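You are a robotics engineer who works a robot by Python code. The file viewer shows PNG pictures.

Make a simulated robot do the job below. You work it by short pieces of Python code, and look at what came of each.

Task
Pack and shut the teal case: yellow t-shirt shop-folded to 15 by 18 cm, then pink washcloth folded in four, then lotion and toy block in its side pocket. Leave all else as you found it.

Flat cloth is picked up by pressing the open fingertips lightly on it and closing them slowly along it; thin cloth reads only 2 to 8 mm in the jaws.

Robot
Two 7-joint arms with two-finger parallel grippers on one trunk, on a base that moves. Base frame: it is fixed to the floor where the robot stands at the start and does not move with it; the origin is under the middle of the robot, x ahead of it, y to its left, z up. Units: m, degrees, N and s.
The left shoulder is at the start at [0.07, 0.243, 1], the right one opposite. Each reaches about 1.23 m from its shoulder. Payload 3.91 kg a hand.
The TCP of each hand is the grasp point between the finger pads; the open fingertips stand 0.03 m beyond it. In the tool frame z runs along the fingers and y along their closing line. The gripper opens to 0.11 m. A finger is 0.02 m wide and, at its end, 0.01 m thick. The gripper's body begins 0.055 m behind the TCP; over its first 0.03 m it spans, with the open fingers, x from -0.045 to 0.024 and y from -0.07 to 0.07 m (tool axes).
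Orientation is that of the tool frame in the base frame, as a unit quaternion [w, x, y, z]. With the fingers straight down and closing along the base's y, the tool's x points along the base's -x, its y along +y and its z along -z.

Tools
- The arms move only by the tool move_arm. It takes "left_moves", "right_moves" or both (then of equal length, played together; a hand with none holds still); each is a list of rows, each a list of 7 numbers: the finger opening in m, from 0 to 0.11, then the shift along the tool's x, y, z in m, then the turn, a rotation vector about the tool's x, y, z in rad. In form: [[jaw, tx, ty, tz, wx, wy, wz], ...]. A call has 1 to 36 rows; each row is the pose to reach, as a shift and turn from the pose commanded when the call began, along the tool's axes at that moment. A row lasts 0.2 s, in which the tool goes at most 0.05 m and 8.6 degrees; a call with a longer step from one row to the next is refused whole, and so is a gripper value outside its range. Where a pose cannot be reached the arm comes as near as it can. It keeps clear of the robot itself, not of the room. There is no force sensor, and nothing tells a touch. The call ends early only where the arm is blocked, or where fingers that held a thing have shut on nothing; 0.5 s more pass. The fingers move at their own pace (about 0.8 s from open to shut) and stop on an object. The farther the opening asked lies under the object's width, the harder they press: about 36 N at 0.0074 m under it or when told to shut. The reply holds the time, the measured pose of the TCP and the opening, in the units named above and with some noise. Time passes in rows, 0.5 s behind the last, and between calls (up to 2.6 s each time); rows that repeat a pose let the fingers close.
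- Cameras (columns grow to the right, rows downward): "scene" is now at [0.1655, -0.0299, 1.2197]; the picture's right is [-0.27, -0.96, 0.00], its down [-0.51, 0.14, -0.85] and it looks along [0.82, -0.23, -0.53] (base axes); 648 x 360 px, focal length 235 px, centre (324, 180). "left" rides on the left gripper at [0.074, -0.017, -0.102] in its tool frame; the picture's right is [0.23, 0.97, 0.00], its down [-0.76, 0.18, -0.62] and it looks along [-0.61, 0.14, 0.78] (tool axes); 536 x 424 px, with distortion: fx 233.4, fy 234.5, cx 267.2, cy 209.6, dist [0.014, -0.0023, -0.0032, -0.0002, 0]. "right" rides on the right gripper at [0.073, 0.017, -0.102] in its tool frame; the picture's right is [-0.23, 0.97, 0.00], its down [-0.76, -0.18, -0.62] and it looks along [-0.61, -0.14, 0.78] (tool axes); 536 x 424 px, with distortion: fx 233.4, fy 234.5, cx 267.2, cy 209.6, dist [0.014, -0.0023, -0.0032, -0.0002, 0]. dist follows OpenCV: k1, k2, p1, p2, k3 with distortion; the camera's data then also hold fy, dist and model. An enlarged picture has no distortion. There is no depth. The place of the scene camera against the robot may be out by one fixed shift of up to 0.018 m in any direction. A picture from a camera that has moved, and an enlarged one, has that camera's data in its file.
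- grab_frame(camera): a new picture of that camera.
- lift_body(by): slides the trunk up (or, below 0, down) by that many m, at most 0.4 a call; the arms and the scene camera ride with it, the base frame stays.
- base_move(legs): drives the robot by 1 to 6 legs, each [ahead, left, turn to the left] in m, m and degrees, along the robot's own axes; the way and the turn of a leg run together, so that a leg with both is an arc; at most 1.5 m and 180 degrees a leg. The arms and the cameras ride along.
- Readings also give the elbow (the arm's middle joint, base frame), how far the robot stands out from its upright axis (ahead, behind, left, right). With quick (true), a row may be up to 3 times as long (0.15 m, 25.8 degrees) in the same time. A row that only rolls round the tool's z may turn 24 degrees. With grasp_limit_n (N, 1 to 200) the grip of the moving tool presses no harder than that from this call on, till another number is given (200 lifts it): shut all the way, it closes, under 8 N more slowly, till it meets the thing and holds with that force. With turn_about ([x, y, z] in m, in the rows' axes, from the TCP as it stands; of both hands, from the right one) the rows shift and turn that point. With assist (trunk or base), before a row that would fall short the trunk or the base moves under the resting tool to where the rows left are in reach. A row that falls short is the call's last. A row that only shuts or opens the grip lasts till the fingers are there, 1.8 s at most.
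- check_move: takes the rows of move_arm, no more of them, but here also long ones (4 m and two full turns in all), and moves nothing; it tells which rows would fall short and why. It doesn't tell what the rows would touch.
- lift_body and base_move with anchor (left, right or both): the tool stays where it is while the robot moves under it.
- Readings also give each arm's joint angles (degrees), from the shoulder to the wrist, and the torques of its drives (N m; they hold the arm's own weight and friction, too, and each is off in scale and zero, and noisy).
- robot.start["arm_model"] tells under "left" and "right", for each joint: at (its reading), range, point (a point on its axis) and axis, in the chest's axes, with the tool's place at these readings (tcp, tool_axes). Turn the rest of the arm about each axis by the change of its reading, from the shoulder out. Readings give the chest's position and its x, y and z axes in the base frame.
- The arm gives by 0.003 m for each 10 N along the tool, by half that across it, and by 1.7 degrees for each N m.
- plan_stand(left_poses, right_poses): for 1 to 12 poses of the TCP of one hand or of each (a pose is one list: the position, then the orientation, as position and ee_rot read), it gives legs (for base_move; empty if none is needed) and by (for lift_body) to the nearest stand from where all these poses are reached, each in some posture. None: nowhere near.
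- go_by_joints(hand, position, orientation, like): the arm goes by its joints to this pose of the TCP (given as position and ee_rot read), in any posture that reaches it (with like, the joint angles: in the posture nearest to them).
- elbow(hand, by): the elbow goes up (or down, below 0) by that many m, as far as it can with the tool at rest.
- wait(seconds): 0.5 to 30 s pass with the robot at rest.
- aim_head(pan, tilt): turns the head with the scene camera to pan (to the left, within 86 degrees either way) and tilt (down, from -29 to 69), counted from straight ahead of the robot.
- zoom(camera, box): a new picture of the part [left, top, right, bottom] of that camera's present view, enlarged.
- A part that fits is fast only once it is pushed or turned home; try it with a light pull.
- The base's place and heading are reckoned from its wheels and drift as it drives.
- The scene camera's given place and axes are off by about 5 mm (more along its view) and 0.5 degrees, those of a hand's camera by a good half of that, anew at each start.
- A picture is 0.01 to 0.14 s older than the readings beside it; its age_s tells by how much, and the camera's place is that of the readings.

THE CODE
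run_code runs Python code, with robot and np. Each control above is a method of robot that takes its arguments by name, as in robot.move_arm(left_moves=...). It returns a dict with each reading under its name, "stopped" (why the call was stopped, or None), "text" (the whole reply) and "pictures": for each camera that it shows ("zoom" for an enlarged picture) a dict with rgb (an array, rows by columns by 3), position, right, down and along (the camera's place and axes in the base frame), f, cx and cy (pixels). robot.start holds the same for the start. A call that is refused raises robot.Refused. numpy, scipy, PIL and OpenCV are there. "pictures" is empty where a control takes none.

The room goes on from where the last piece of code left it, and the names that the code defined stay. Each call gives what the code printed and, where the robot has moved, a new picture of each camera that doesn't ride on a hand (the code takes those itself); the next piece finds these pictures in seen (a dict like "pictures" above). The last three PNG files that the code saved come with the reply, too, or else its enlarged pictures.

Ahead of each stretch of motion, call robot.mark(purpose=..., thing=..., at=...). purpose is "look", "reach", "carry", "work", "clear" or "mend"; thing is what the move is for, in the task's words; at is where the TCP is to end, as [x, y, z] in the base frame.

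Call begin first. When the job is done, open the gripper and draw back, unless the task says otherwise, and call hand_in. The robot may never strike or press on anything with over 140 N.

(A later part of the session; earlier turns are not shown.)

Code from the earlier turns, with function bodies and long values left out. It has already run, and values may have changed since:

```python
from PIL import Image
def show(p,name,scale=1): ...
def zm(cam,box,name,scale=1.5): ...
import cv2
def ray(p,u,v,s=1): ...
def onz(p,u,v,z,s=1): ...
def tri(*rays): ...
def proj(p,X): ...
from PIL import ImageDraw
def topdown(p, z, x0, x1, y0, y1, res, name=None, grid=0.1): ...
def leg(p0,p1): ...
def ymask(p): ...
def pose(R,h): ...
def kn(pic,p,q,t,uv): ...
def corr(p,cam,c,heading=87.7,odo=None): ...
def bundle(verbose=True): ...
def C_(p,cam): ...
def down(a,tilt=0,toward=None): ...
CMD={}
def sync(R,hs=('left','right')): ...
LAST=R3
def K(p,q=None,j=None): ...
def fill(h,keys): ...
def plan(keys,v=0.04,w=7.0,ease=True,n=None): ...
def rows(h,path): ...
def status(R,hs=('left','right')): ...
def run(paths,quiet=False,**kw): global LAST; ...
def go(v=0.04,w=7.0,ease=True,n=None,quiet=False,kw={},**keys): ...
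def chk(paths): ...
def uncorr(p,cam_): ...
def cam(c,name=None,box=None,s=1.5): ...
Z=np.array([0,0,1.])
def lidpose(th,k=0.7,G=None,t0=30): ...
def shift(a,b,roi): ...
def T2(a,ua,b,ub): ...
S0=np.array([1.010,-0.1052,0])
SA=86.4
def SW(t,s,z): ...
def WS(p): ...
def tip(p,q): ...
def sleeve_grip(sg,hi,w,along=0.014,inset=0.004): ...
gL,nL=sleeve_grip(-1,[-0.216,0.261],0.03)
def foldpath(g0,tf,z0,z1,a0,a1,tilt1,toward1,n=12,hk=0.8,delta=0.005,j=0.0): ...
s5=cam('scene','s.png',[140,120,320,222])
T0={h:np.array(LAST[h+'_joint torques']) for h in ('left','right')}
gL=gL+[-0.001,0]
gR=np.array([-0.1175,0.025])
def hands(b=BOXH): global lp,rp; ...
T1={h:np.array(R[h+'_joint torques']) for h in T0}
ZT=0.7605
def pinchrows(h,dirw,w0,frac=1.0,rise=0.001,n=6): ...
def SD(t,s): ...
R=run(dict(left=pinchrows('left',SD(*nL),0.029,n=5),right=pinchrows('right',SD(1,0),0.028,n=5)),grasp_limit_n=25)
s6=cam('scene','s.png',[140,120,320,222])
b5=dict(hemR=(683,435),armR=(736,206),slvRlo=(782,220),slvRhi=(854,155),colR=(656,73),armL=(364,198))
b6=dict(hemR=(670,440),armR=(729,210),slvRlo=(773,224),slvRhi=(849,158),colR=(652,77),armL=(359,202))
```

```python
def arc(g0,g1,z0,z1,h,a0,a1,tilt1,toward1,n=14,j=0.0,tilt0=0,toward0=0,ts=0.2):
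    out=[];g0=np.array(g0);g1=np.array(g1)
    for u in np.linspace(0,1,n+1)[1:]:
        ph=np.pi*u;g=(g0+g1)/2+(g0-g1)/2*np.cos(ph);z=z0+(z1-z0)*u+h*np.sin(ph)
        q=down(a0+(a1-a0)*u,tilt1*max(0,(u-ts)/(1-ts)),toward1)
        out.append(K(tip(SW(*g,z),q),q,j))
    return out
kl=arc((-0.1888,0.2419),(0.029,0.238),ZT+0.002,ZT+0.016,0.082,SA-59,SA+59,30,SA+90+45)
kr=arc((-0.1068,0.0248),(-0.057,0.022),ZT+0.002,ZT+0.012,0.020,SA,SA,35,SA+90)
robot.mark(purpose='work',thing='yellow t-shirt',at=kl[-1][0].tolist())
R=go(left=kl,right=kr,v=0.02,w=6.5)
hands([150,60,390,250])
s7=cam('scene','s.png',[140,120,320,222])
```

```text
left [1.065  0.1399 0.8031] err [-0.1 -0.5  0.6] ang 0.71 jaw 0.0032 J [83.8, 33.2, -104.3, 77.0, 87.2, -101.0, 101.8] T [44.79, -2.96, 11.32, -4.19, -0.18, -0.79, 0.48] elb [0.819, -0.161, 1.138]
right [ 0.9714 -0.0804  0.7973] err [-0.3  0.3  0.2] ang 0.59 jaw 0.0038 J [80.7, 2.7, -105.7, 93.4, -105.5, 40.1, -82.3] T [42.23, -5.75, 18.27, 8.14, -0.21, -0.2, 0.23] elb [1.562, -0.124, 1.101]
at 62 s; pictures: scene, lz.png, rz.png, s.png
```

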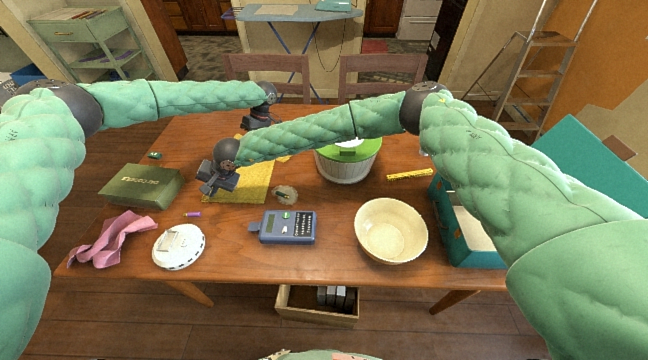

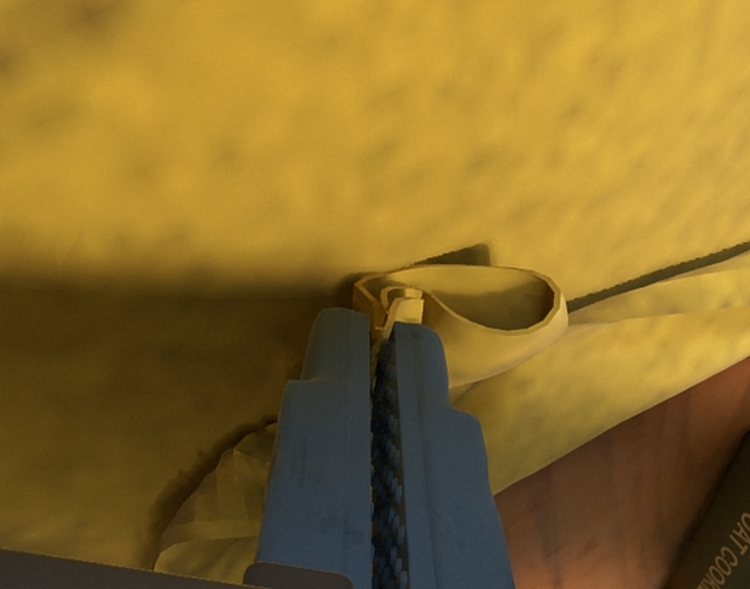

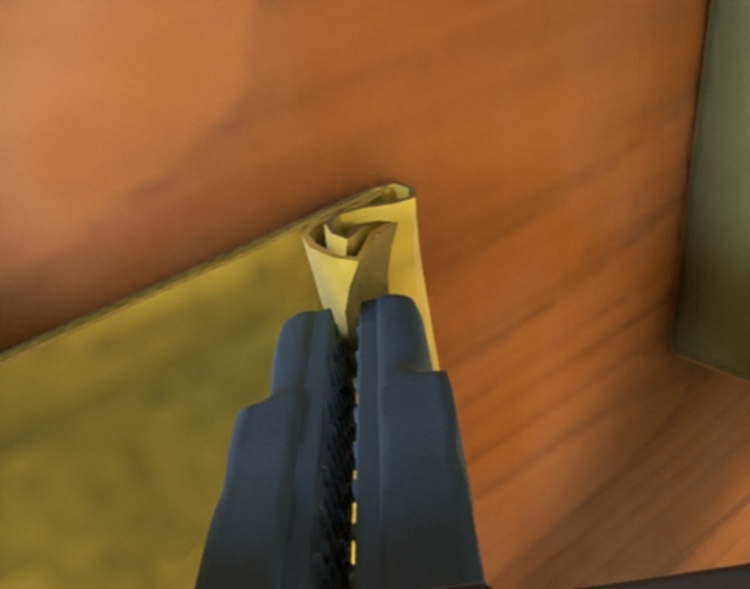

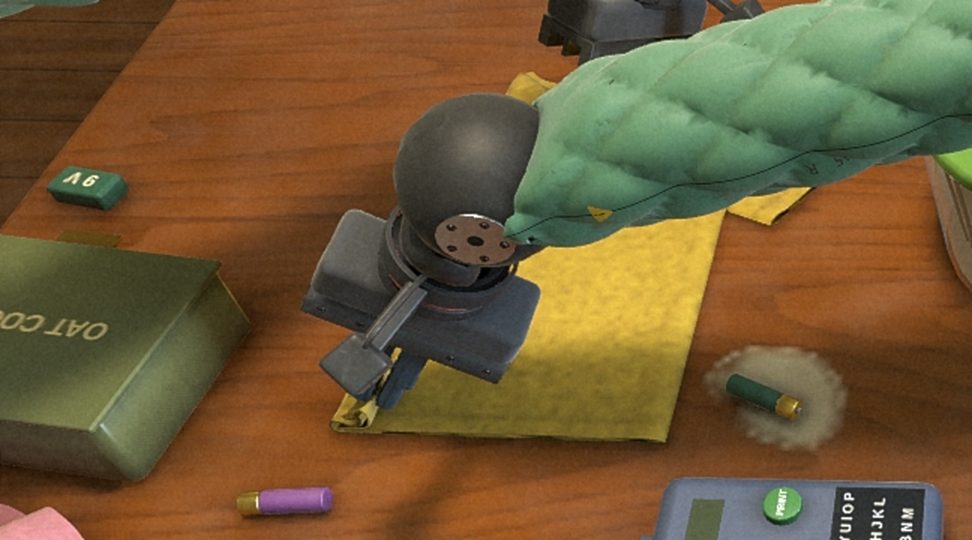

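```python
print('hem fold',WS(onz(s7,331,427,0.764,1.5)),'hemR',WS(onz(s7,665,443,0.763,1.5)),'armR',WS(onz(s7,726,212,0.763,1.5)),'slvRlo',WS(onz(s7,769,225,0.763,1.5)))
print('rp fold',WS(onz(rp,416,195,0.765,1.4)),WS(onz(rp,438,368,0.765,1.4)))
print('lp fold',WS(onz(lp,497,495,0.766,1.4)),WS(onz(lp,749,358,0.766,1.4)))
def tdS(p,name,z=0.764,c=(1.02,0.08),hw=(0.27,0.24),res=0.0006,grid=0.05,frame=None):
    """top-down in the shirt frame (t right, s up)"""
    t0,t1,s0_,s1_=frame or (-0.25,0.25,-0.05,0.40)
    W=int((t1-t0)/res);H=int((s1_-s0_)/res)
    t=t0+(np.arange(W)+.5)*res;s=s1_-(np.arange(H)+.5)*res
    Sg,Tg=np.meshgrid(s,t,indexing='ij');a=np.radians(SA)
    Pw=np.stack([S0[0]+Sg*np.cos(a)+Tg*np.sin(a),S0[1]+Sg*np.sin(a)-Tg*np.cos(a),np.full(Sg.shape,z)],-1).reshape(-1,3)
    uv=proj(p,Pw).astype(np.float32);uv[((Pw-p['position'])@p['along'])<0.01]=-10
    im=cv2.remap(p['rgb'].astype(np.uint8),uv[:,0].reshape(H,W),uv[:,1].reshape(H,W),cv2.INTER_CUBIC)
    I=Image.fromarray(im);d=ImageDraw.Draw(I,'RGBA')
    for x in np.arange(np.ceil(t0/grid-1e-6)*grid,t1,grid):
        u=(x-t0)/res;d.line([u,0,u,H],fill=(0,255,255,70));d.text((u+2,2),f'{x:.2f}',fill=(255,255,255,255))
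    for y in np.arange(np.ceil(s0_/grid-1e-6)*grid,s1_,grid):
        v=(s1_-y)/res;d.line([0,v,W,v],fill=(0,255,255,70));d.text((2,v-11),f'{y:.2f}',fill=(255,255,255,255))
    I.save(name);return im
lf=cam('left','l.png');rf=cam('right','r.png')
tdS(lf,'t1.png');
```

```text
hem fold [-0.0804  0.001 ] hemR [ 0.1274 -0.0054] armR [0.133  0.1966] slvRlo [0.1656 0.1842]
rp fold [-0.0814  0.0027] [-0.0785  0.0414]
lp fold [-0.0783  0.2119] [-0.0856  0.1093]
at 63 s; pictures: l.png, r.png, t1.png
```

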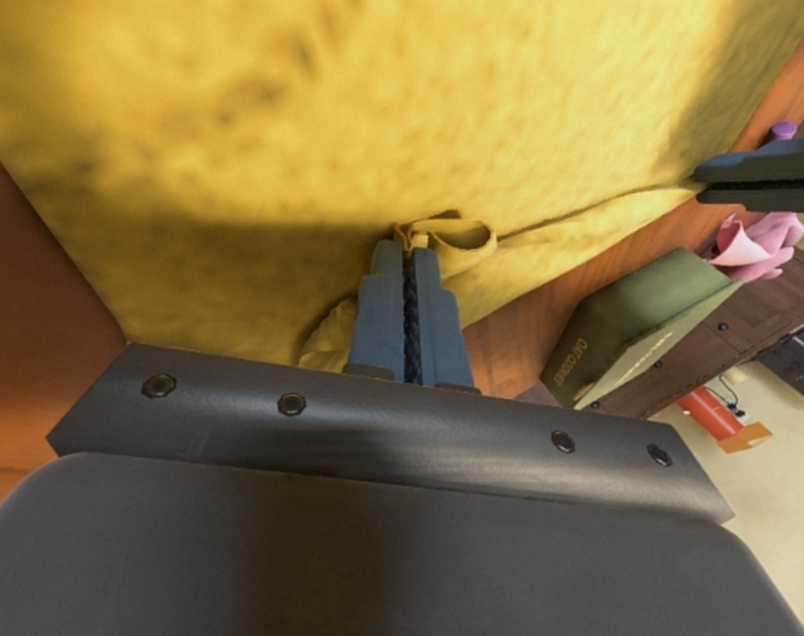

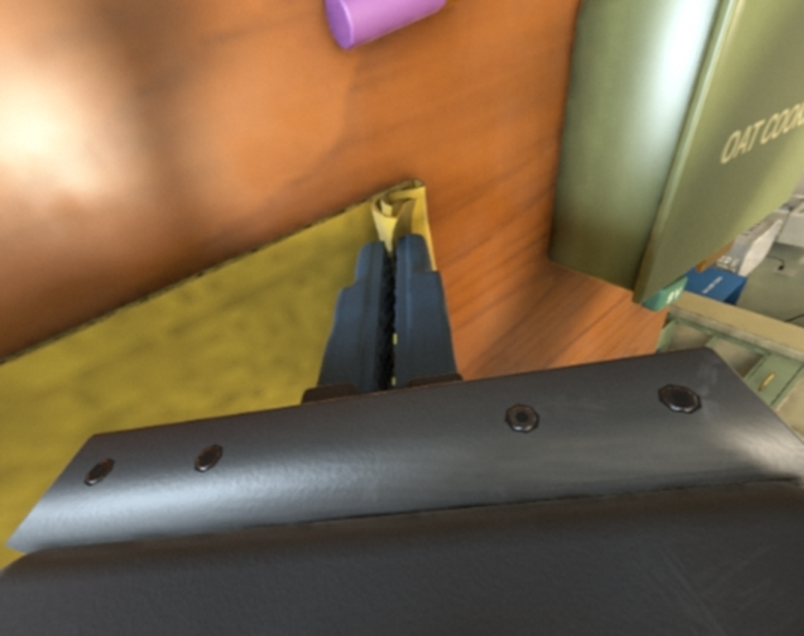

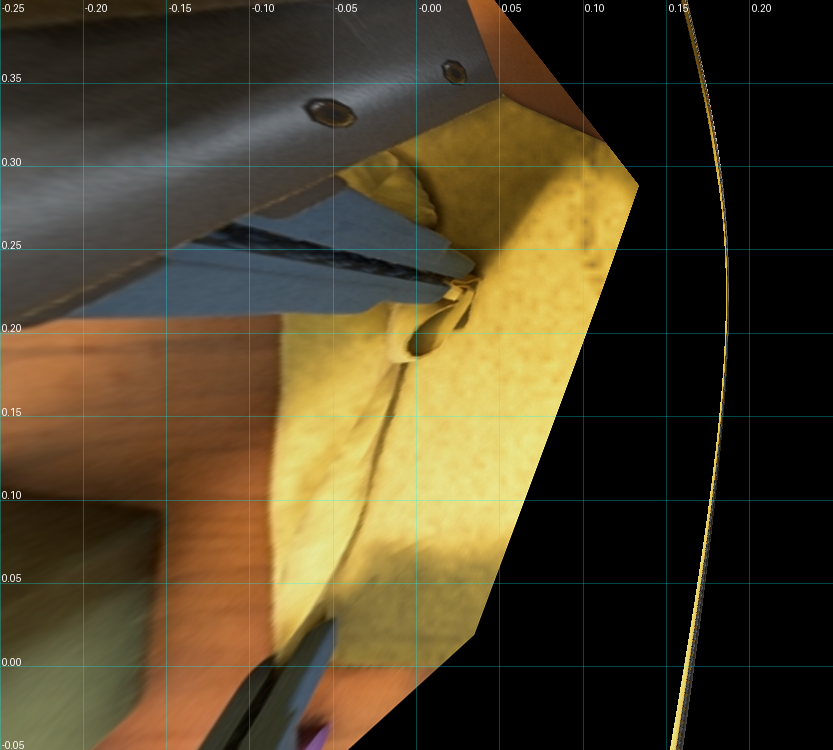

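```python
robot.mark(purpose='clear',thing='yellow t-shirt',at=(CMD['left'][0]+[0.03,0,0.07]).tolist())
pl_,ql_,_=CMD['left'];pr_,qr_,_=CMD['right']
dl=SD(np.cos(np.radians(45)),np.sin(np.radians(45)))*[1,1,0];dl=-ql_.apply([0,0,1])*[1,1,0];dl/=np.linalg.norm(dl);dr=SD(1,0)
print(dl)
rel=dict(left=[(pl_+Z*0.001,ql_,0.016),(pl_+Z*0.002,ql_,0.016),(pl_+dl*0.008+Z*0.003,ql_,0.016),(pl_+dl*0.02+Z*0.006,ql_,0.016),(pl_+dl*0.035+Z*0.015,ql_,0.02),(pl_+dl*0.045+Z*0.04,ql_,0.025),(pl_+dl*0.045+Z*0.07,ql_,0.028)],
 right=[(pr_+Z*0.002,qr_,0.016),(pr_+Z*0.003,qr_,0.016),(pr_+dr*0.008+Z*0.003,qr_,0.016),(pr_+dr*0.02+Z*0.005,qr_,0.016),(pr_+dr*0.035+Z*0.012,qr_,0.02),(pr_+dr*0.055+Z*0.035,qr_,0.025),(pr_+dr*0.08+Z*0.07,qr_,0.028)])
save=dict(CMD)
for h in rel:CMD[h]=rel[h][-1]
gL2=np.array([0.1115,0.021]);gR2,nR2=sleeve_grip(1,[0.2135,0.257],0.028,along=0.015,inset=0.003)
P2=plan(dict(left=[K([1.03,0.03,0.95],down(115,10,200)),K([1.06,-0.08,0.93],down(90)),K(SW(*gL2,0.88),down(SA))],
  right=[K([1.22,-0.12,0.98],down(55,10,176)),K([1.25,0.05,1.0],down(5)),K(SW(gR2[0]-0.01,gR2[1],0.95),down(SA-90-31))]),v=0.04)
CMD.update(save)
PP={h:rel[h]+P2[h] for h in rel}
print(min(np.linalg.norm(a[0]-b[0]) for a,b in zip(PP['left'],PP['right'])))
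chk(PP)
```

```text
[0.7501 0.6613 0.    ]
0.20977853918256914
28 rows: every row is in reach
at 63 s; pictures: scene
```

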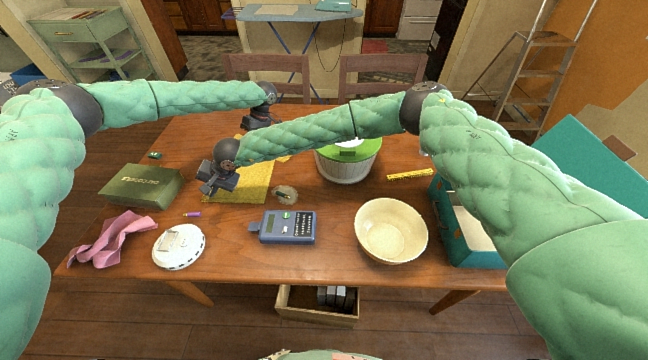

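```python
for h in rel:CMD[h]=rel[h][-1]
P2=plan(dict(left=[K([1.03,0.03,0.96],down(110,5,200))],right=[K([1.22,-0.12,0.98],down(55,10,176))]),v=0.042)
CMD.update(save)
R=run({h:rel[h]+P2[h] for h in rel})
s8=cam('scene','s.png',[160,115,320,215]);tdS(s8,'t1.png')
lf=cam('left','l.png')
```

```text
left [1.0292 0.0292 0.9599] err [-0.8 -0.8 -0.1] ang 0.35 jaw 0.0284 J [91.3, 55.6, -96.1, 109.3, 87.3, -89.4, 75.8] T [32.78, -5.54, 13.09, -3.02, 0.06, -0.46, 0.6] elb [0.655, -0.286, 1.201]
right [ 1.22   -0.1202  0.9807] err [ 0.  -0.2  0.7] ang 0.16 jaw 0.0278 J [101.1, 22.2, -104.1, 117.8, -87.0, 66.5, -52.8] T [40.2, -2.5, 17.45, 3.87, -0.23, 0.26, 0.26] elb [1.743, -0.158, 1.288]
at 67 s; pictures: scene, s.png, t1.png, l.png
```

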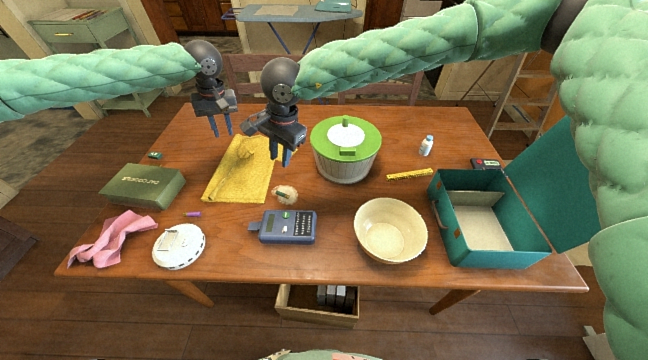

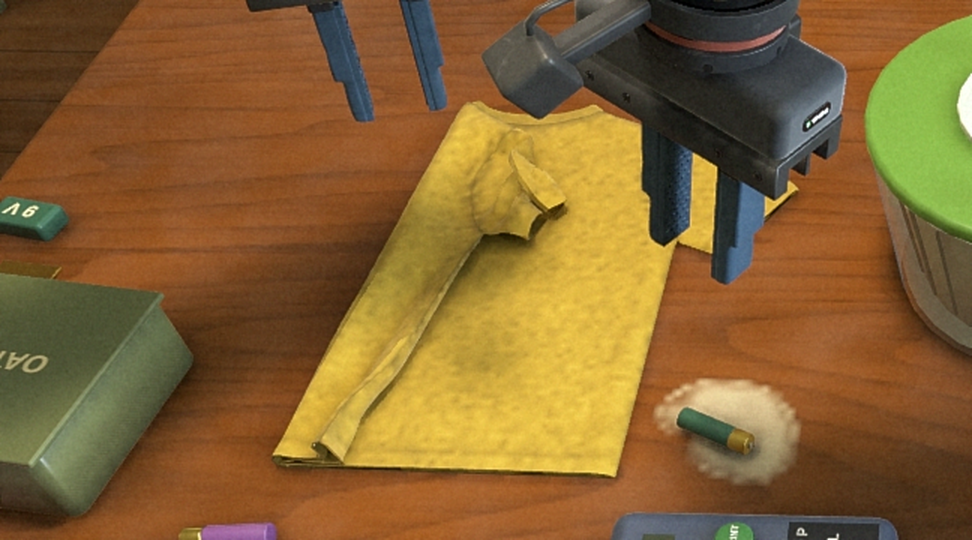

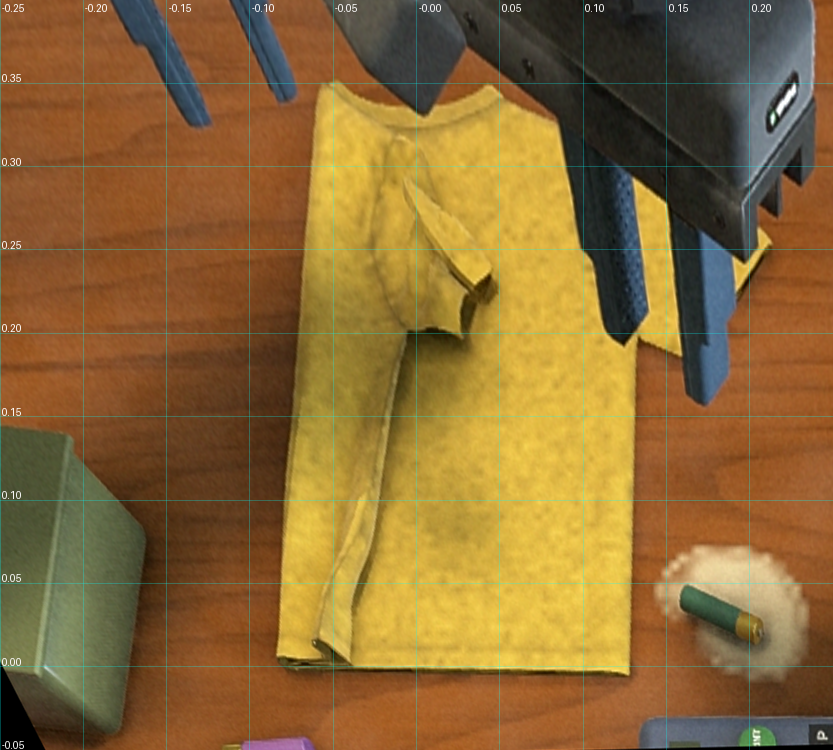

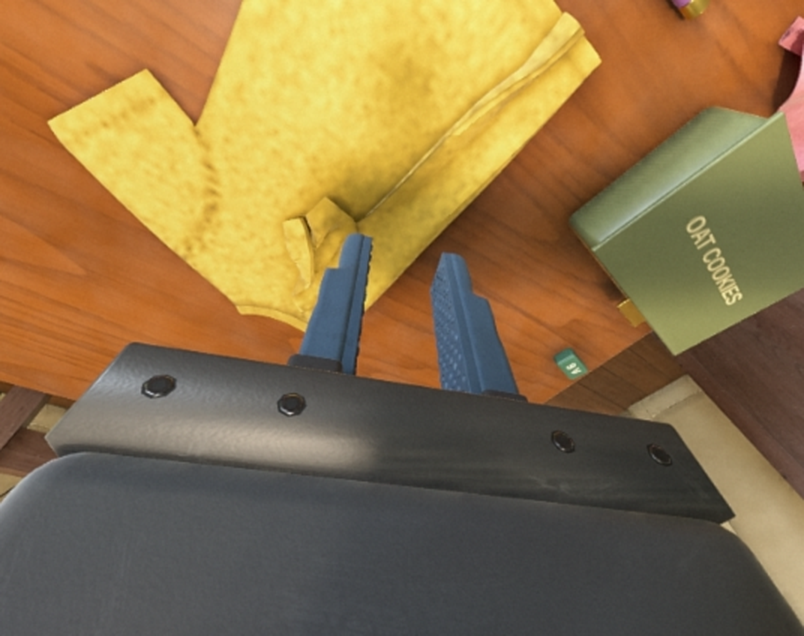

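```python
W=0.019
gL2=np.array([0.1275+0.002-W/2,0.017]);gR2,nR2=sleeve_grip(1,[0.2135,0.257],W,along=0.015,inset=-0.002)
print(gL2,gR2,SW(*gR2,0))
robot.mark(purpose='reach',thing='yellow t-shirt',at=SW(*gR2,0.79).tolist())
P2=plan(dict(left=[K([1.05,-0.05,0.93],down(98)),K([1.10,-0.09,0.88],down(SA)),K(SW(*gL2,0.84),down(SA)),K(SW(*gL2,0.815),down(SA),W)],
  right=[K([1.225,0.02,0.99],down(15)),K(SW(gR2[0]-0.008,gR2[1],0.96),down(SA-90-31)),K(SW(gR2[0]-0.002,gR2[1],0.87)),K(SW(*gR2,0.815),None,W)]),v=[.04,.04,.035,.025])
chk(P2)
R=run(P2)
hands([150,60,390,250])
s9=cam('scene','s.png',[200,70,400,220])
```

```text
[0.12  0.017] [0.1968 0.2583] [1.2226 0.1402 0.    ]
20 rows: every row is in reach
left [ 1.1301 -0.0971  0.8153] err [-0.7 -1.3  0.3] ang 0.13 jaw 0.0203 J [80.5, 52.4, -101.5, 122.6, 73.9, -77.3, 71.0] T [29.79, -2.04, 10.39, 0.87, -0.05, -0.23, 0.53] elb [0.675, -0.271, 1.132]
right [1.2234 0.1395 0.8149] err [ 0.8 -0.7 -0.1] ang 0.15 jaw 0.0208 J [92.2, 8.3, -114.7, 75.0, -81.5, 66.8, 7.1] T [49.56, -1.64, 16.44, 2.47, -0.29, 0.25, 0.25] elb [1.617, -0.119, 1.204]
at 71 s; pictures: scene, lz.png, rz.png, s.png
```

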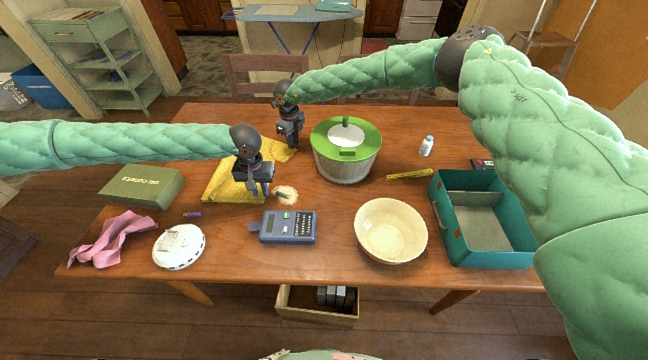

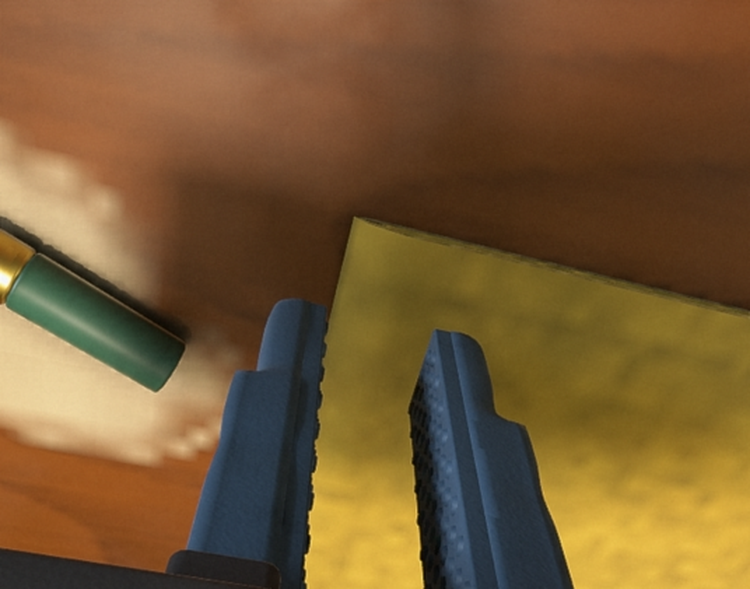

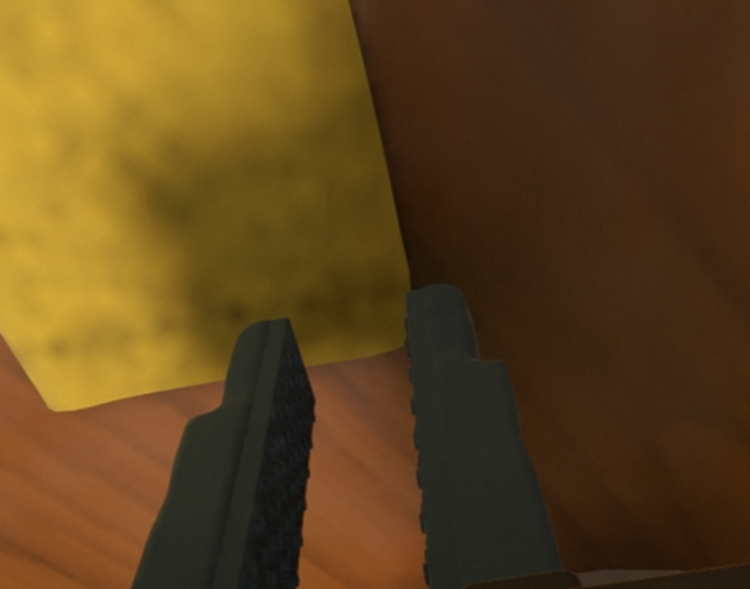

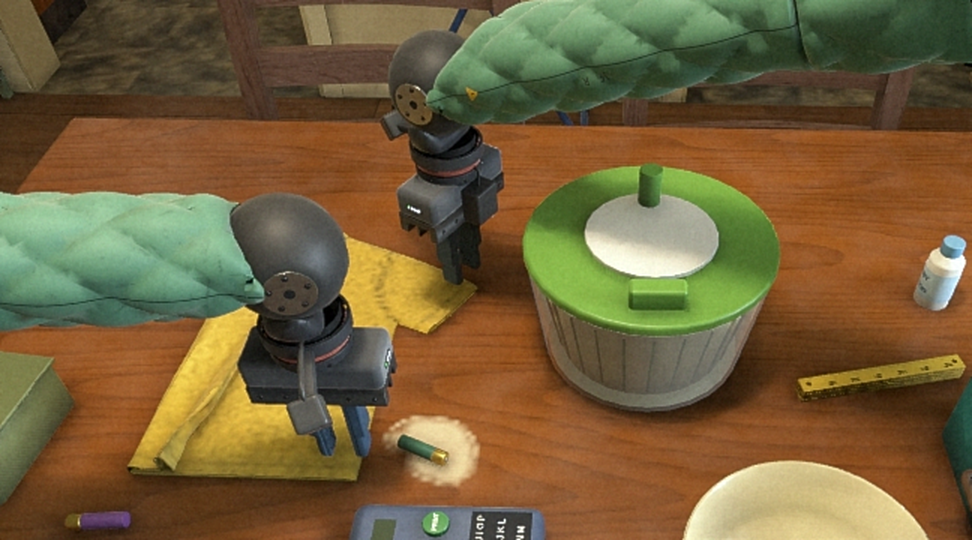

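```python
def intool(h,X):
    p,q=pose(LAST,h);return q.inv().apply(np.array(X)-p)[:2]
for uv in ((355,217),(329,318),(600,272)):print('L',intool('left',onz(lp,*uv,0.762,1.4)),WS(onz(lp,*uv,0.762,1.4)))
for uv in ((350,0),(380,140),(410,275),(404,347),(52,411)):print('R',intool('right',onz(rp,*uv,0.762,1.4)),WS(onz(rp,*uv,0.762,1.4)))
```

```text
L [ 0.0195 -0.0078] [ 0.1271 -0.0039]
L [-0.0048 -0.0086] [0.128  0.0204]
L [0.0197 0.0476] [ 0.0717 -0.004 ]
R [0.0527 0.0102] [0.1579 0.2936]
R [0.0294 0.0104] [0.1779 0.2817]
R [0.0013 0.0109] [0.2022 0.2676]
R [-0.0156  0.0063] [0.2143 0.255 ]
R [-0.014  -0.0807] [0.168  0.1813]
at 71 s; pictures: none, as the robot has not moved
```

```python
sync(LAST)
def pinchrows(h,dirw,w0,frac=1.0,rise=0.0005,step=0.004):
    p,q,_=CMD[h];ws=[w0]
    while ws[-1]-step>=0.0119:ws.append(ws[-1]-step)
    ws=ws[1:]+[0.004]*4
    lead=[(a+b)/2 for a,b in zip(ws,ws[1:]+[0.004])]
    return [(p+np.array(dirw)*frac*(w0-wl)/2+[0,0,rise*(w0-wl)/w0],q,w if w>0.01 else 0.0) for w,wl in zip(ws,lead)]
def padrows(P):
    n=max(map(len,P.values()));return {h:[p[0]]*0+p+[p[-1]]*(n-len(p)) for h,p in P.items()}
pl_,ql_,_=CMD['left'];pr_,qr_,_=CMD['right']
pr_=pr_+qr_.apply([0,0.0015,0])
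T0={h:np.array(LAST[h+'_joint torques']) for h in ('left','right')}
R=go(left=[K([*pl_[:2],0.797]),K([*pl_[:2],0.7885])],right=[K([*pr_[:2],0.797]),K([*pr_[:2],0.7885])],v=[0.012,0.005])
for h in T0:print(h,np.array(R[h+'_joint torques'])-T0[h])
R=run(padrows(dict(left=pinchrows('left',SD(-1,0),0.0203),right=pinchrows('right',SD(*nR2),0.0203))),grasp_limit_n=25)
hands()
```

```text
left [ 1.1299 -0.0969  0.7919] err [-0.2  0.2  3.4] ang 0.36 jaw 0.0175 J [78.6, 51.8, -102.0, 121.2, 72.0, -76.3, 70.9] T [25.65, -2.09, 7.53, -0.47, 0.2, 0.3, 0.48] elb [0.679, -0.269, 1.12]
right [1.2234 0.1408 0.7916] err [-0.9  0.1  3.1] ang 0.23 jaw 0.0178 J [90.4, 7.7, -115.1, 73.2, -82.0, 66.0, 6.3] T [44.42, -2.48, 13.24, 2.34, -0.43, 0.28, 0.23] elb [1.611, -0.118, 1.187]
left [-4.14 -0.05 -2.86 -1.34  0.25  0.53 -0.05]
right [-5.14 -0.84 -3.2  -0.13 -0.14  0.03 -0.02]
left [ 1.123  -0.0955  0.792 ] err [1.  1.1 3.1] ang 0.18 jaw 0.0 J [78.5, 52.7, -101.8, 121.2, 72.2, -75.8, 69.8] T [24.64, 0.67, 6.36, -1.18, -0.17, -0.71, 0.5] elb [0.673, -0.276, 1.12]
right [1.2197 0.1352 0.7918] err [0.1 1.2 2.9] ang 0.34 jaw 0.0035 J [90.6, 7.6, -115.2, 73.9, -82.3, 66.0, 7.4] T [45.41, -3.47, 13.98, 3.77, -0.03, 0.14, 0.22] elb [1.611, -0.118, 1.188]
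at 74 s; pictures: scene, lz.png, rz.png
```

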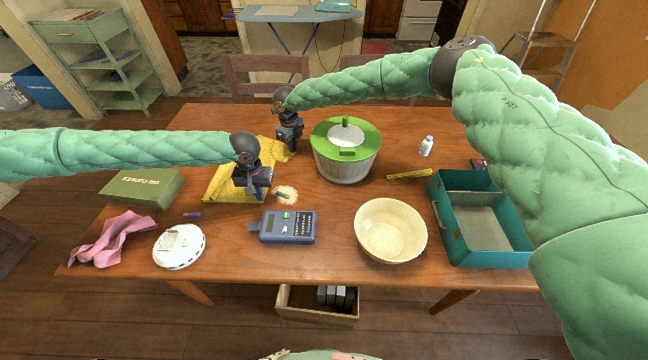

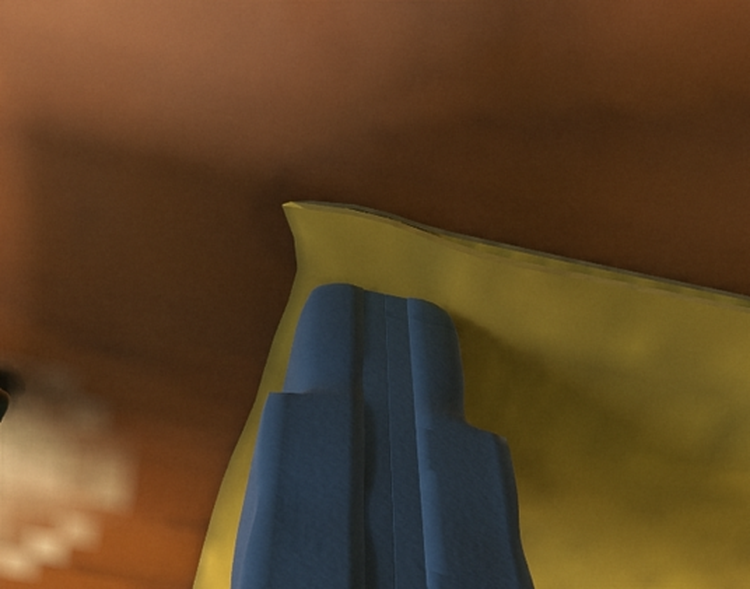

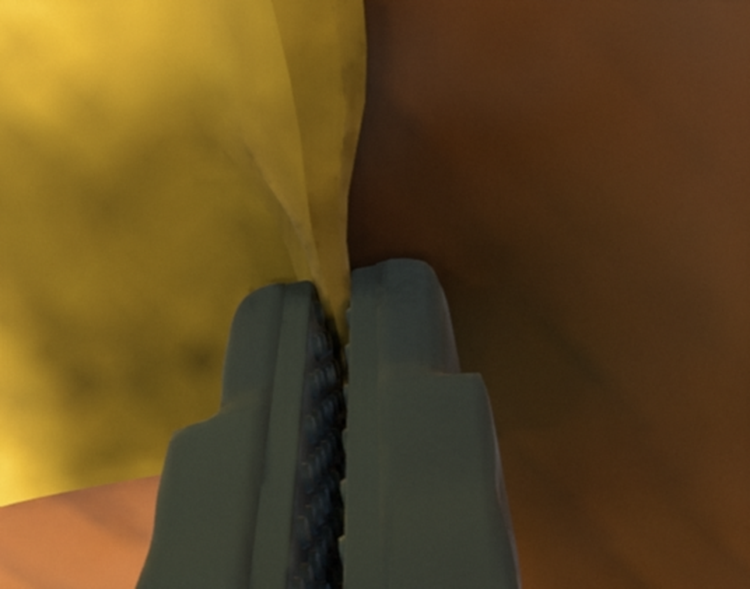

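```python
print(WS(onz(lp,296,275,0.762,1.4)),WS(onz(lp,195,585,0.762,1.4)),WS(onz(lp,283,204,0.764,1.4)),intool('left',onz(lp,296,275,0.762,1.4)))
robot.mark(purpose='mend',thing='yellow t-shirt',at=SW(0.117,0.017,0.79).tolist())
p,q,_=CMD['left']
e=WS(onz(lp,296,275,0.762,1.4))[0]
W=0.027
g=SW(e+0.003-W/2,0.018,0)+(p-np.array(LAST['left_position']))*[1,1,0]
R=run(dict(left=[(p+Z*0.008,q,0.0),(np.r_[g[:2],0.801],q,W),(np.r_[g[:2],0.801],q,W),(np.r_[g[:2],0.797],q,W),(np.r_[g[:2],0.792],q,W),(np.r_[g[:2],0.7885],q,W)]))
hands()
```

```text
[0.124  0.0073] [0.1298 0.0638] [ 0.1274 -0.0026] [ 0.0095 -0.0118]
left [ 1.1231 -0.0948  0.7921] err [-0.3  0.7  3.6] ang 0.14 jaw 0.027 J [79.1, 52.6, -102.5, 121.2, 72.3, -75.6, 70.0] T [26.83, -1.68, 7.8, -1.12, -0.14, 0.1, 0.5] elb [0.674, -0.274, 1.123]
at 76 s; pictures: scene, lz.png, rz.png
```

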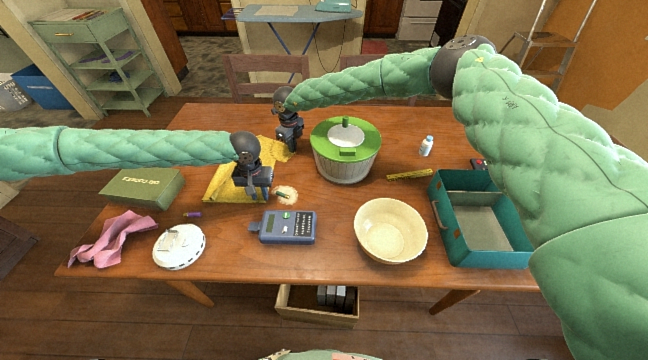

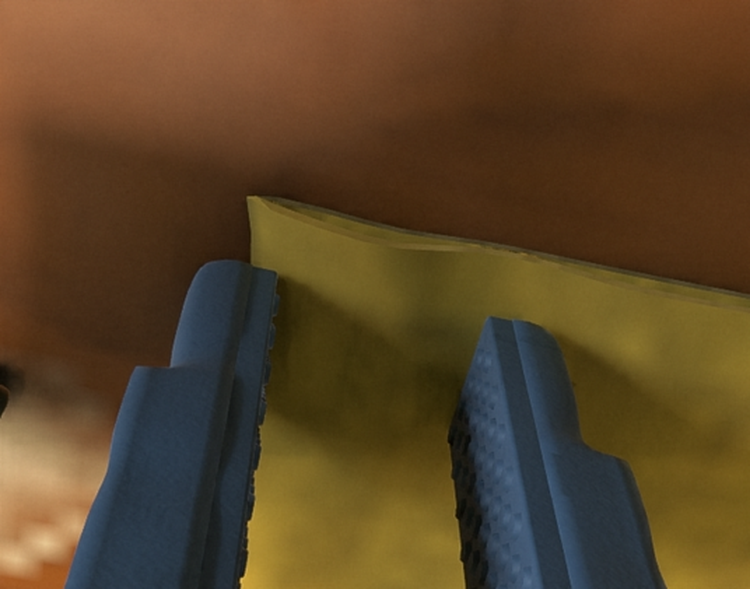

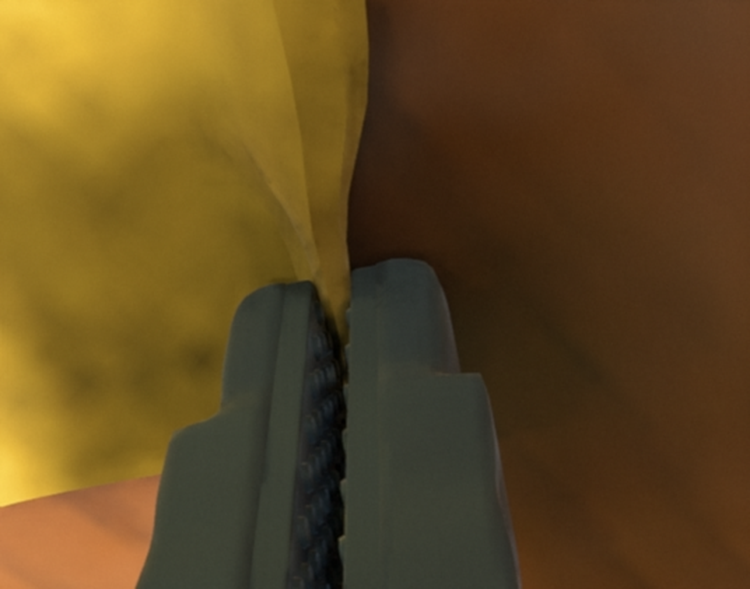

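```python
R=run(dict(left=pinchrows('left',SD(-1,0),0.027,step=0.0037)),grasp_limit_n=25)
hands()
s10=cam('scene','s.png',[160,115,320,215])
```

```text
left [ 1.1131 -0.0939  0.7922] err [1.2 0.8 3.3] ang 0.11 jaw 0.0032 J [79.0, 53.6, -102.4, 121.2, 72.3, -75.5, 69.2] T [25.32, -0.23, 6.69, -2.31, -0.43, -0.63, 0.5] elb [0.667, -0.281, 1.124]
at 78 s; pictures: scene, lz.png, rz.png, s.png
```

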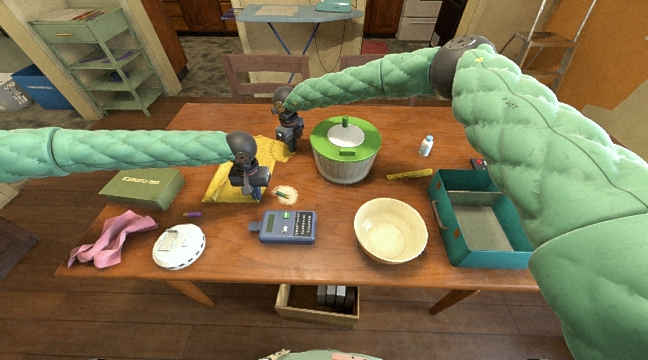

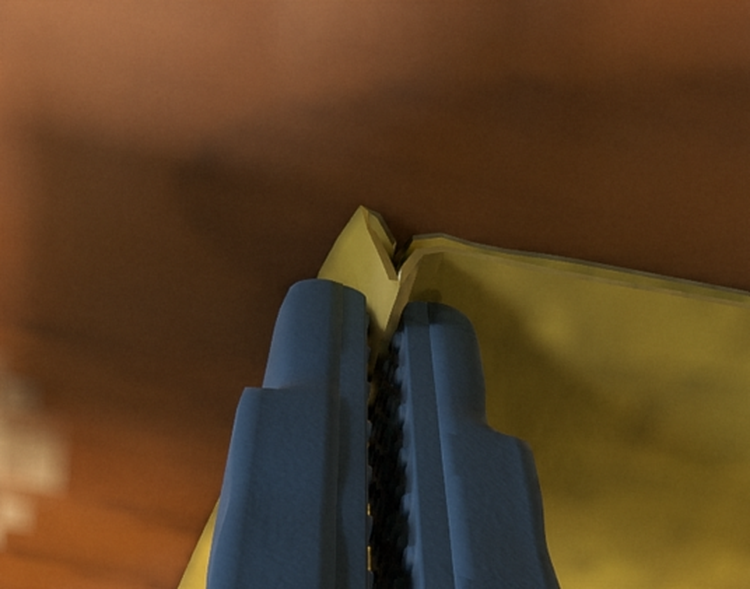

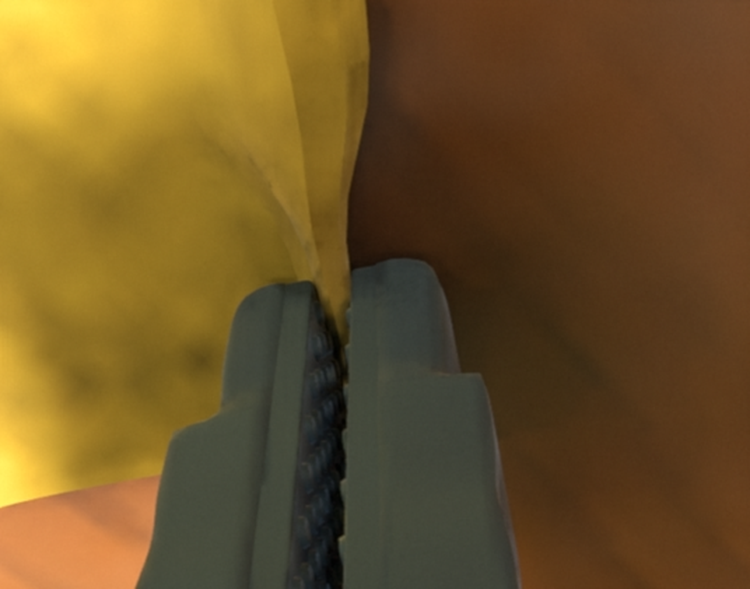

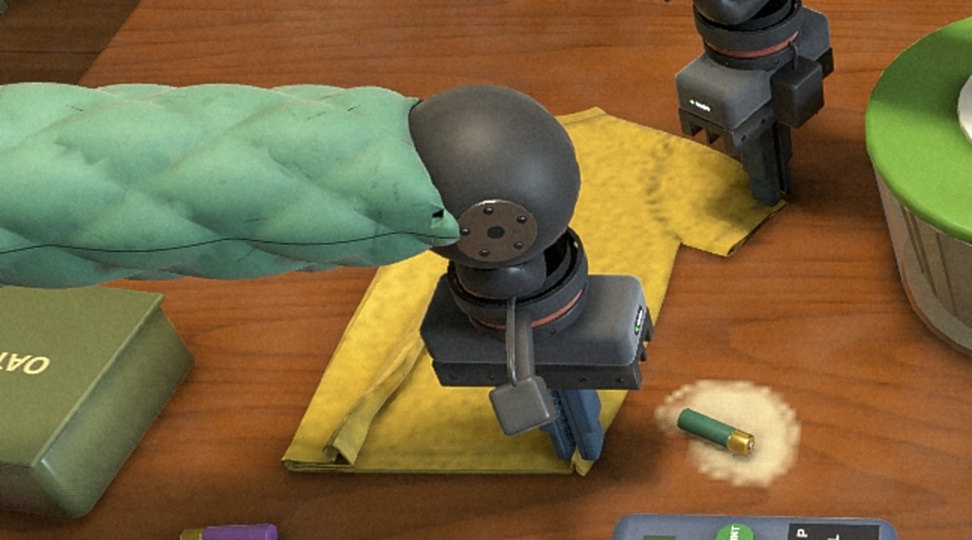

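```python
for n,uv in dict(foldhem=(281,461),foldmid=(378,268),colR=(596,107),armR=(681,243),slvRlo=(728,257)).items():print(n,WS(onz(s10,*uv,0.764,1.5)))
for h in('left','right'):print(h,WS(LAST[h+'_position']),WS(CMD[h][0]))
```

```text
foldhem [-0.0776  0.0022]
foldmid [-0.0701  0.167 ]
colR [0.0453 0.3472]
armR [0.1357 0.1968]
slvRlo [0.1707 0.1837]
left [0.1022 0.0178] [0.1011 0.0168]
right [0.194  0.2531] [0.1942 0.2519]
at 78 s; pictures: none, as the robot has not moved
```

```python
kl=arc((0.1011,0.0168),(0.043,0.018),ZT+0.002,ZT+0.012,0.020,SA,SA,40,SA-90)
kr=arc((0.1942,0.2519),(-0.033,0.258),ZT+0.002,ZT+0.022,0.080,SA-121,SA-121-112,30,SA-90-45)
P=plan(dict(left=kl,right=kr),v=0.02,w=6.5);r_=robot.check_move(**{h+'_moves':rows(h,p) for h,p in P.items()});print(r_['text'][:300])
assert 'every row' in r_['text']
robot.mark(purpose='work',thing='yellow t-shirt',at=kr[-1][0].tolist())
R=run(P)
hands([150,60,390,250])
s11=cam('scene','s.png',[160,115,320,215])
```

```text
right hand would fall short: row 14, 15, 16, 17, 18, 19, 20 (row 14: joint 2 at its end (1 is at the shoulder); short by 0.012 m and 4.0 degrees; no clear posture reaches the last pose from here; it does with the base 0.2 m ahead and 0.0 to the left; with assist the robot looks for a place from whic
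Traceback (most recent call last):
  File "code45", line 4, in <module>
    assert 'every row' in r_['text']
           ^^^^^^^^^^^^^^^^^^^^^^^^^
AssertionError
at 78 s; pictures: scene
```

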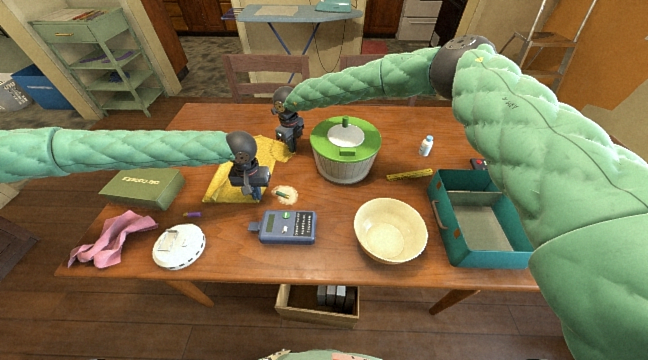

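```python
for tl,tw in ((0,0),(8,SA-135),(15,SA-135),(15,SA-180),(25,SA-200)):
    kr=arc((0.1942,0.2519),(-0.033,0.258),ZT+0.002,ZT+0.022,0.080,SA-121,SA-121-112,tl,tw)
    P=plan(dict(left=kl,right=kr),v=0.02,w=6.5);r_=robot.check_move(**{h+'_moves':rows(h,p) for h,p in P.items()});print(tl,tw,r_['text'][:200])
```

```text
0 0 every row is in reach
8 -48.599999999999994 right hand would fall short: row 19 (row 19: joint 2 at its end (1 is at the shoulder); short by 0.004 m and 2.0 degrees; the last pose is in reach with the trunk moved by -0.05 m; with assist the rob
15 -48.599999999999994 right hand would fall short: row 17, 18, 19, 20 (row 17: joint 2 at its end (1 is at the shoulder); short by 0.016 m and 6.0 degrees; no clear posture reaches the last pose from here; it does with the
15 -93.6 right hand would fall short: row 17, 18, 19 (row 17: joint 2 at its end (1 is at the shoulder); short by 0.008 m and 3.0 degrees; the last pose is in reach with the trunk moved by -0.1 m; with assist 
25 -113.6 right hand would fall short: row 18, 19, 20 (row 18: joint 2 at its end (1 is at the shoulder); short by 0.014 m and 6.0 degrees; the last pose is in reach with the trunk moved by -0.15 m; with assist
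at 78 s; pictures: scene
```

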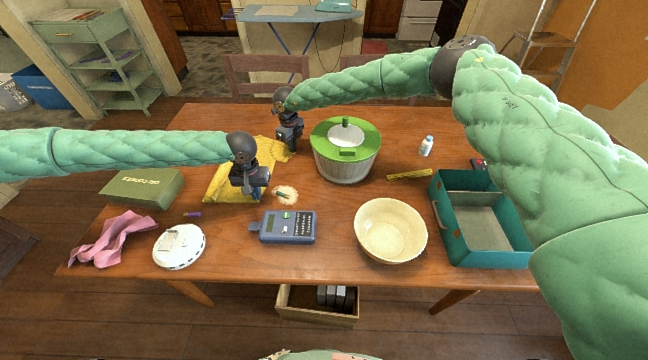

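```python
kr=arc((0.1942,0.2519),(-0.033,0.258),ZT+0.002,ZT+0.022,0.080,SA-121,SA-121-112,0,0)
P=plan(dict(left=kl,right=kr),v=0.02,w=6.5)
robot.mark(purpose='work',thing='yellow t-shirt',at=kr[-1][0].tolist())
R=run(P)
hands([150,60,390,250])
s11=cam('scene','s.png',[160,115,320,215])
```

```text
left [ 1.0344 -0.0881  0.7957] err [-0.4  0.6  0.2] ang 0.21 jaw 0.003 J [67.7, 70.3, -92.7, 115.3, 108.9, -47.0, 26.8] T [21.9, 5.38, 10.38, 1.46, 0.52, -0.1, 0.59] elb [0.579, -0.42, 1.114]
right [0.9932 0.1555 0.8127] err [-0.1  1.1  0.2] ang 0.17 jaw 0.0035 J [88.6, -17.7, -117.5, 43.9, -70.8, 70.1, 113.0] T [47.99, -3.92, 11.25, -0.35, -0.34, 0.32, 0.26] elb [1.375, -0.145, 1.168]
at 82 s; pictures: scene, lz.png, rz.png, s.png
```

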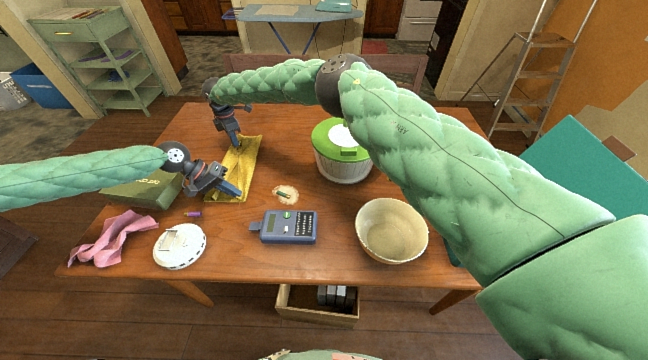

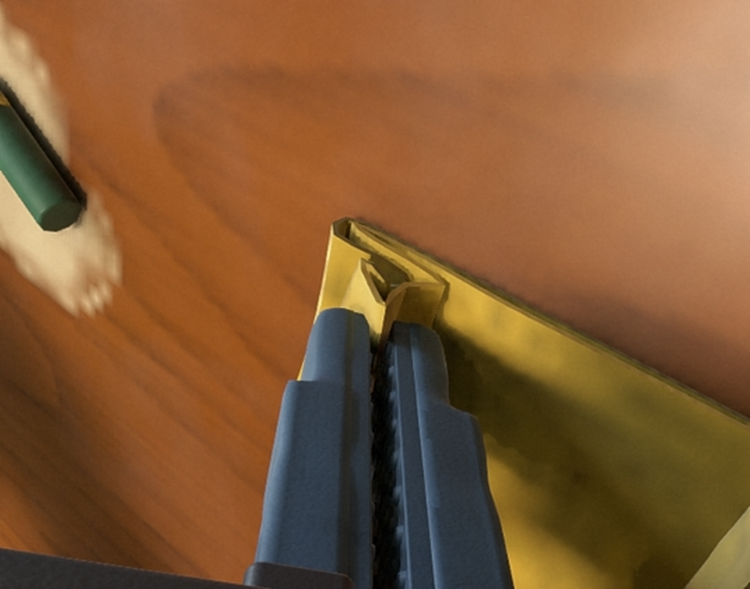

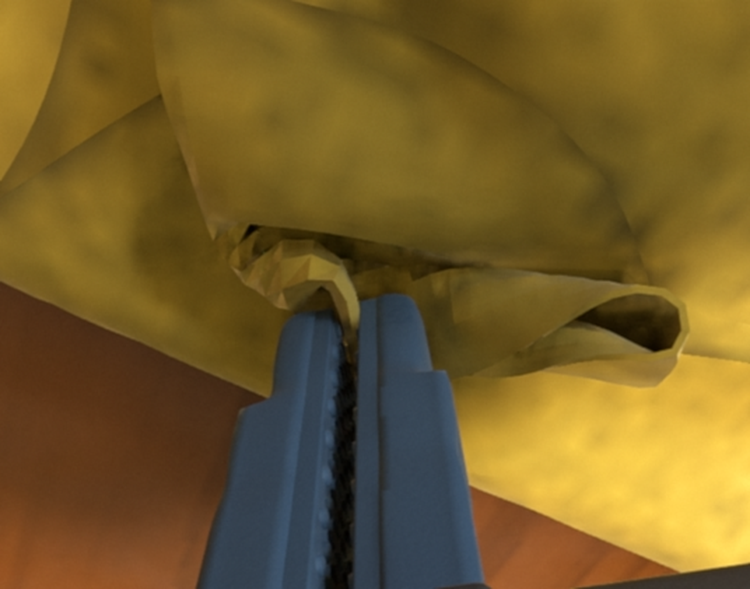

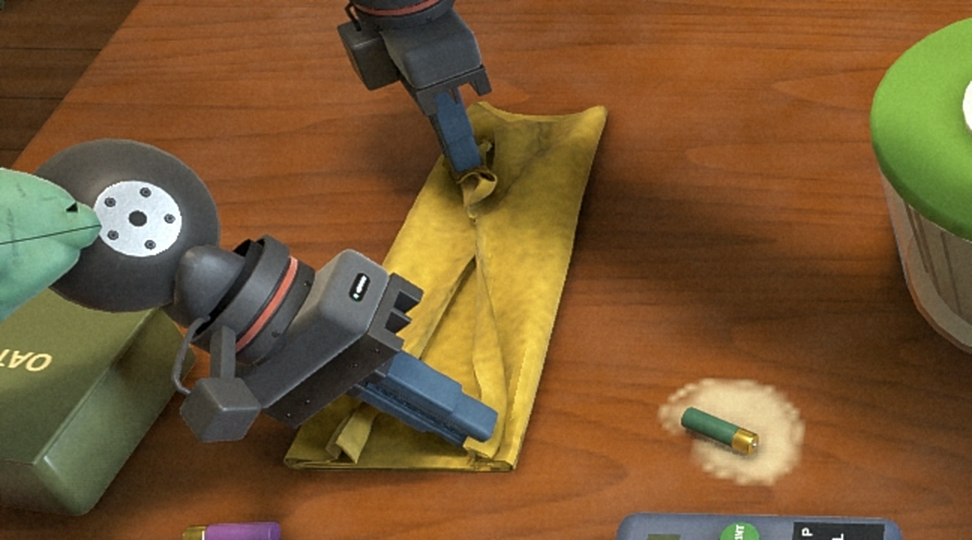

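```python
tdS(s11,'t1.png',z=0.765,frame=(-0.15,0.15,-0.04,0.39),res=0.0005,grid=0.025);
rf=cam('right','r.png')
```

```text
at 82 s; pictures: t1.png, r.png
```

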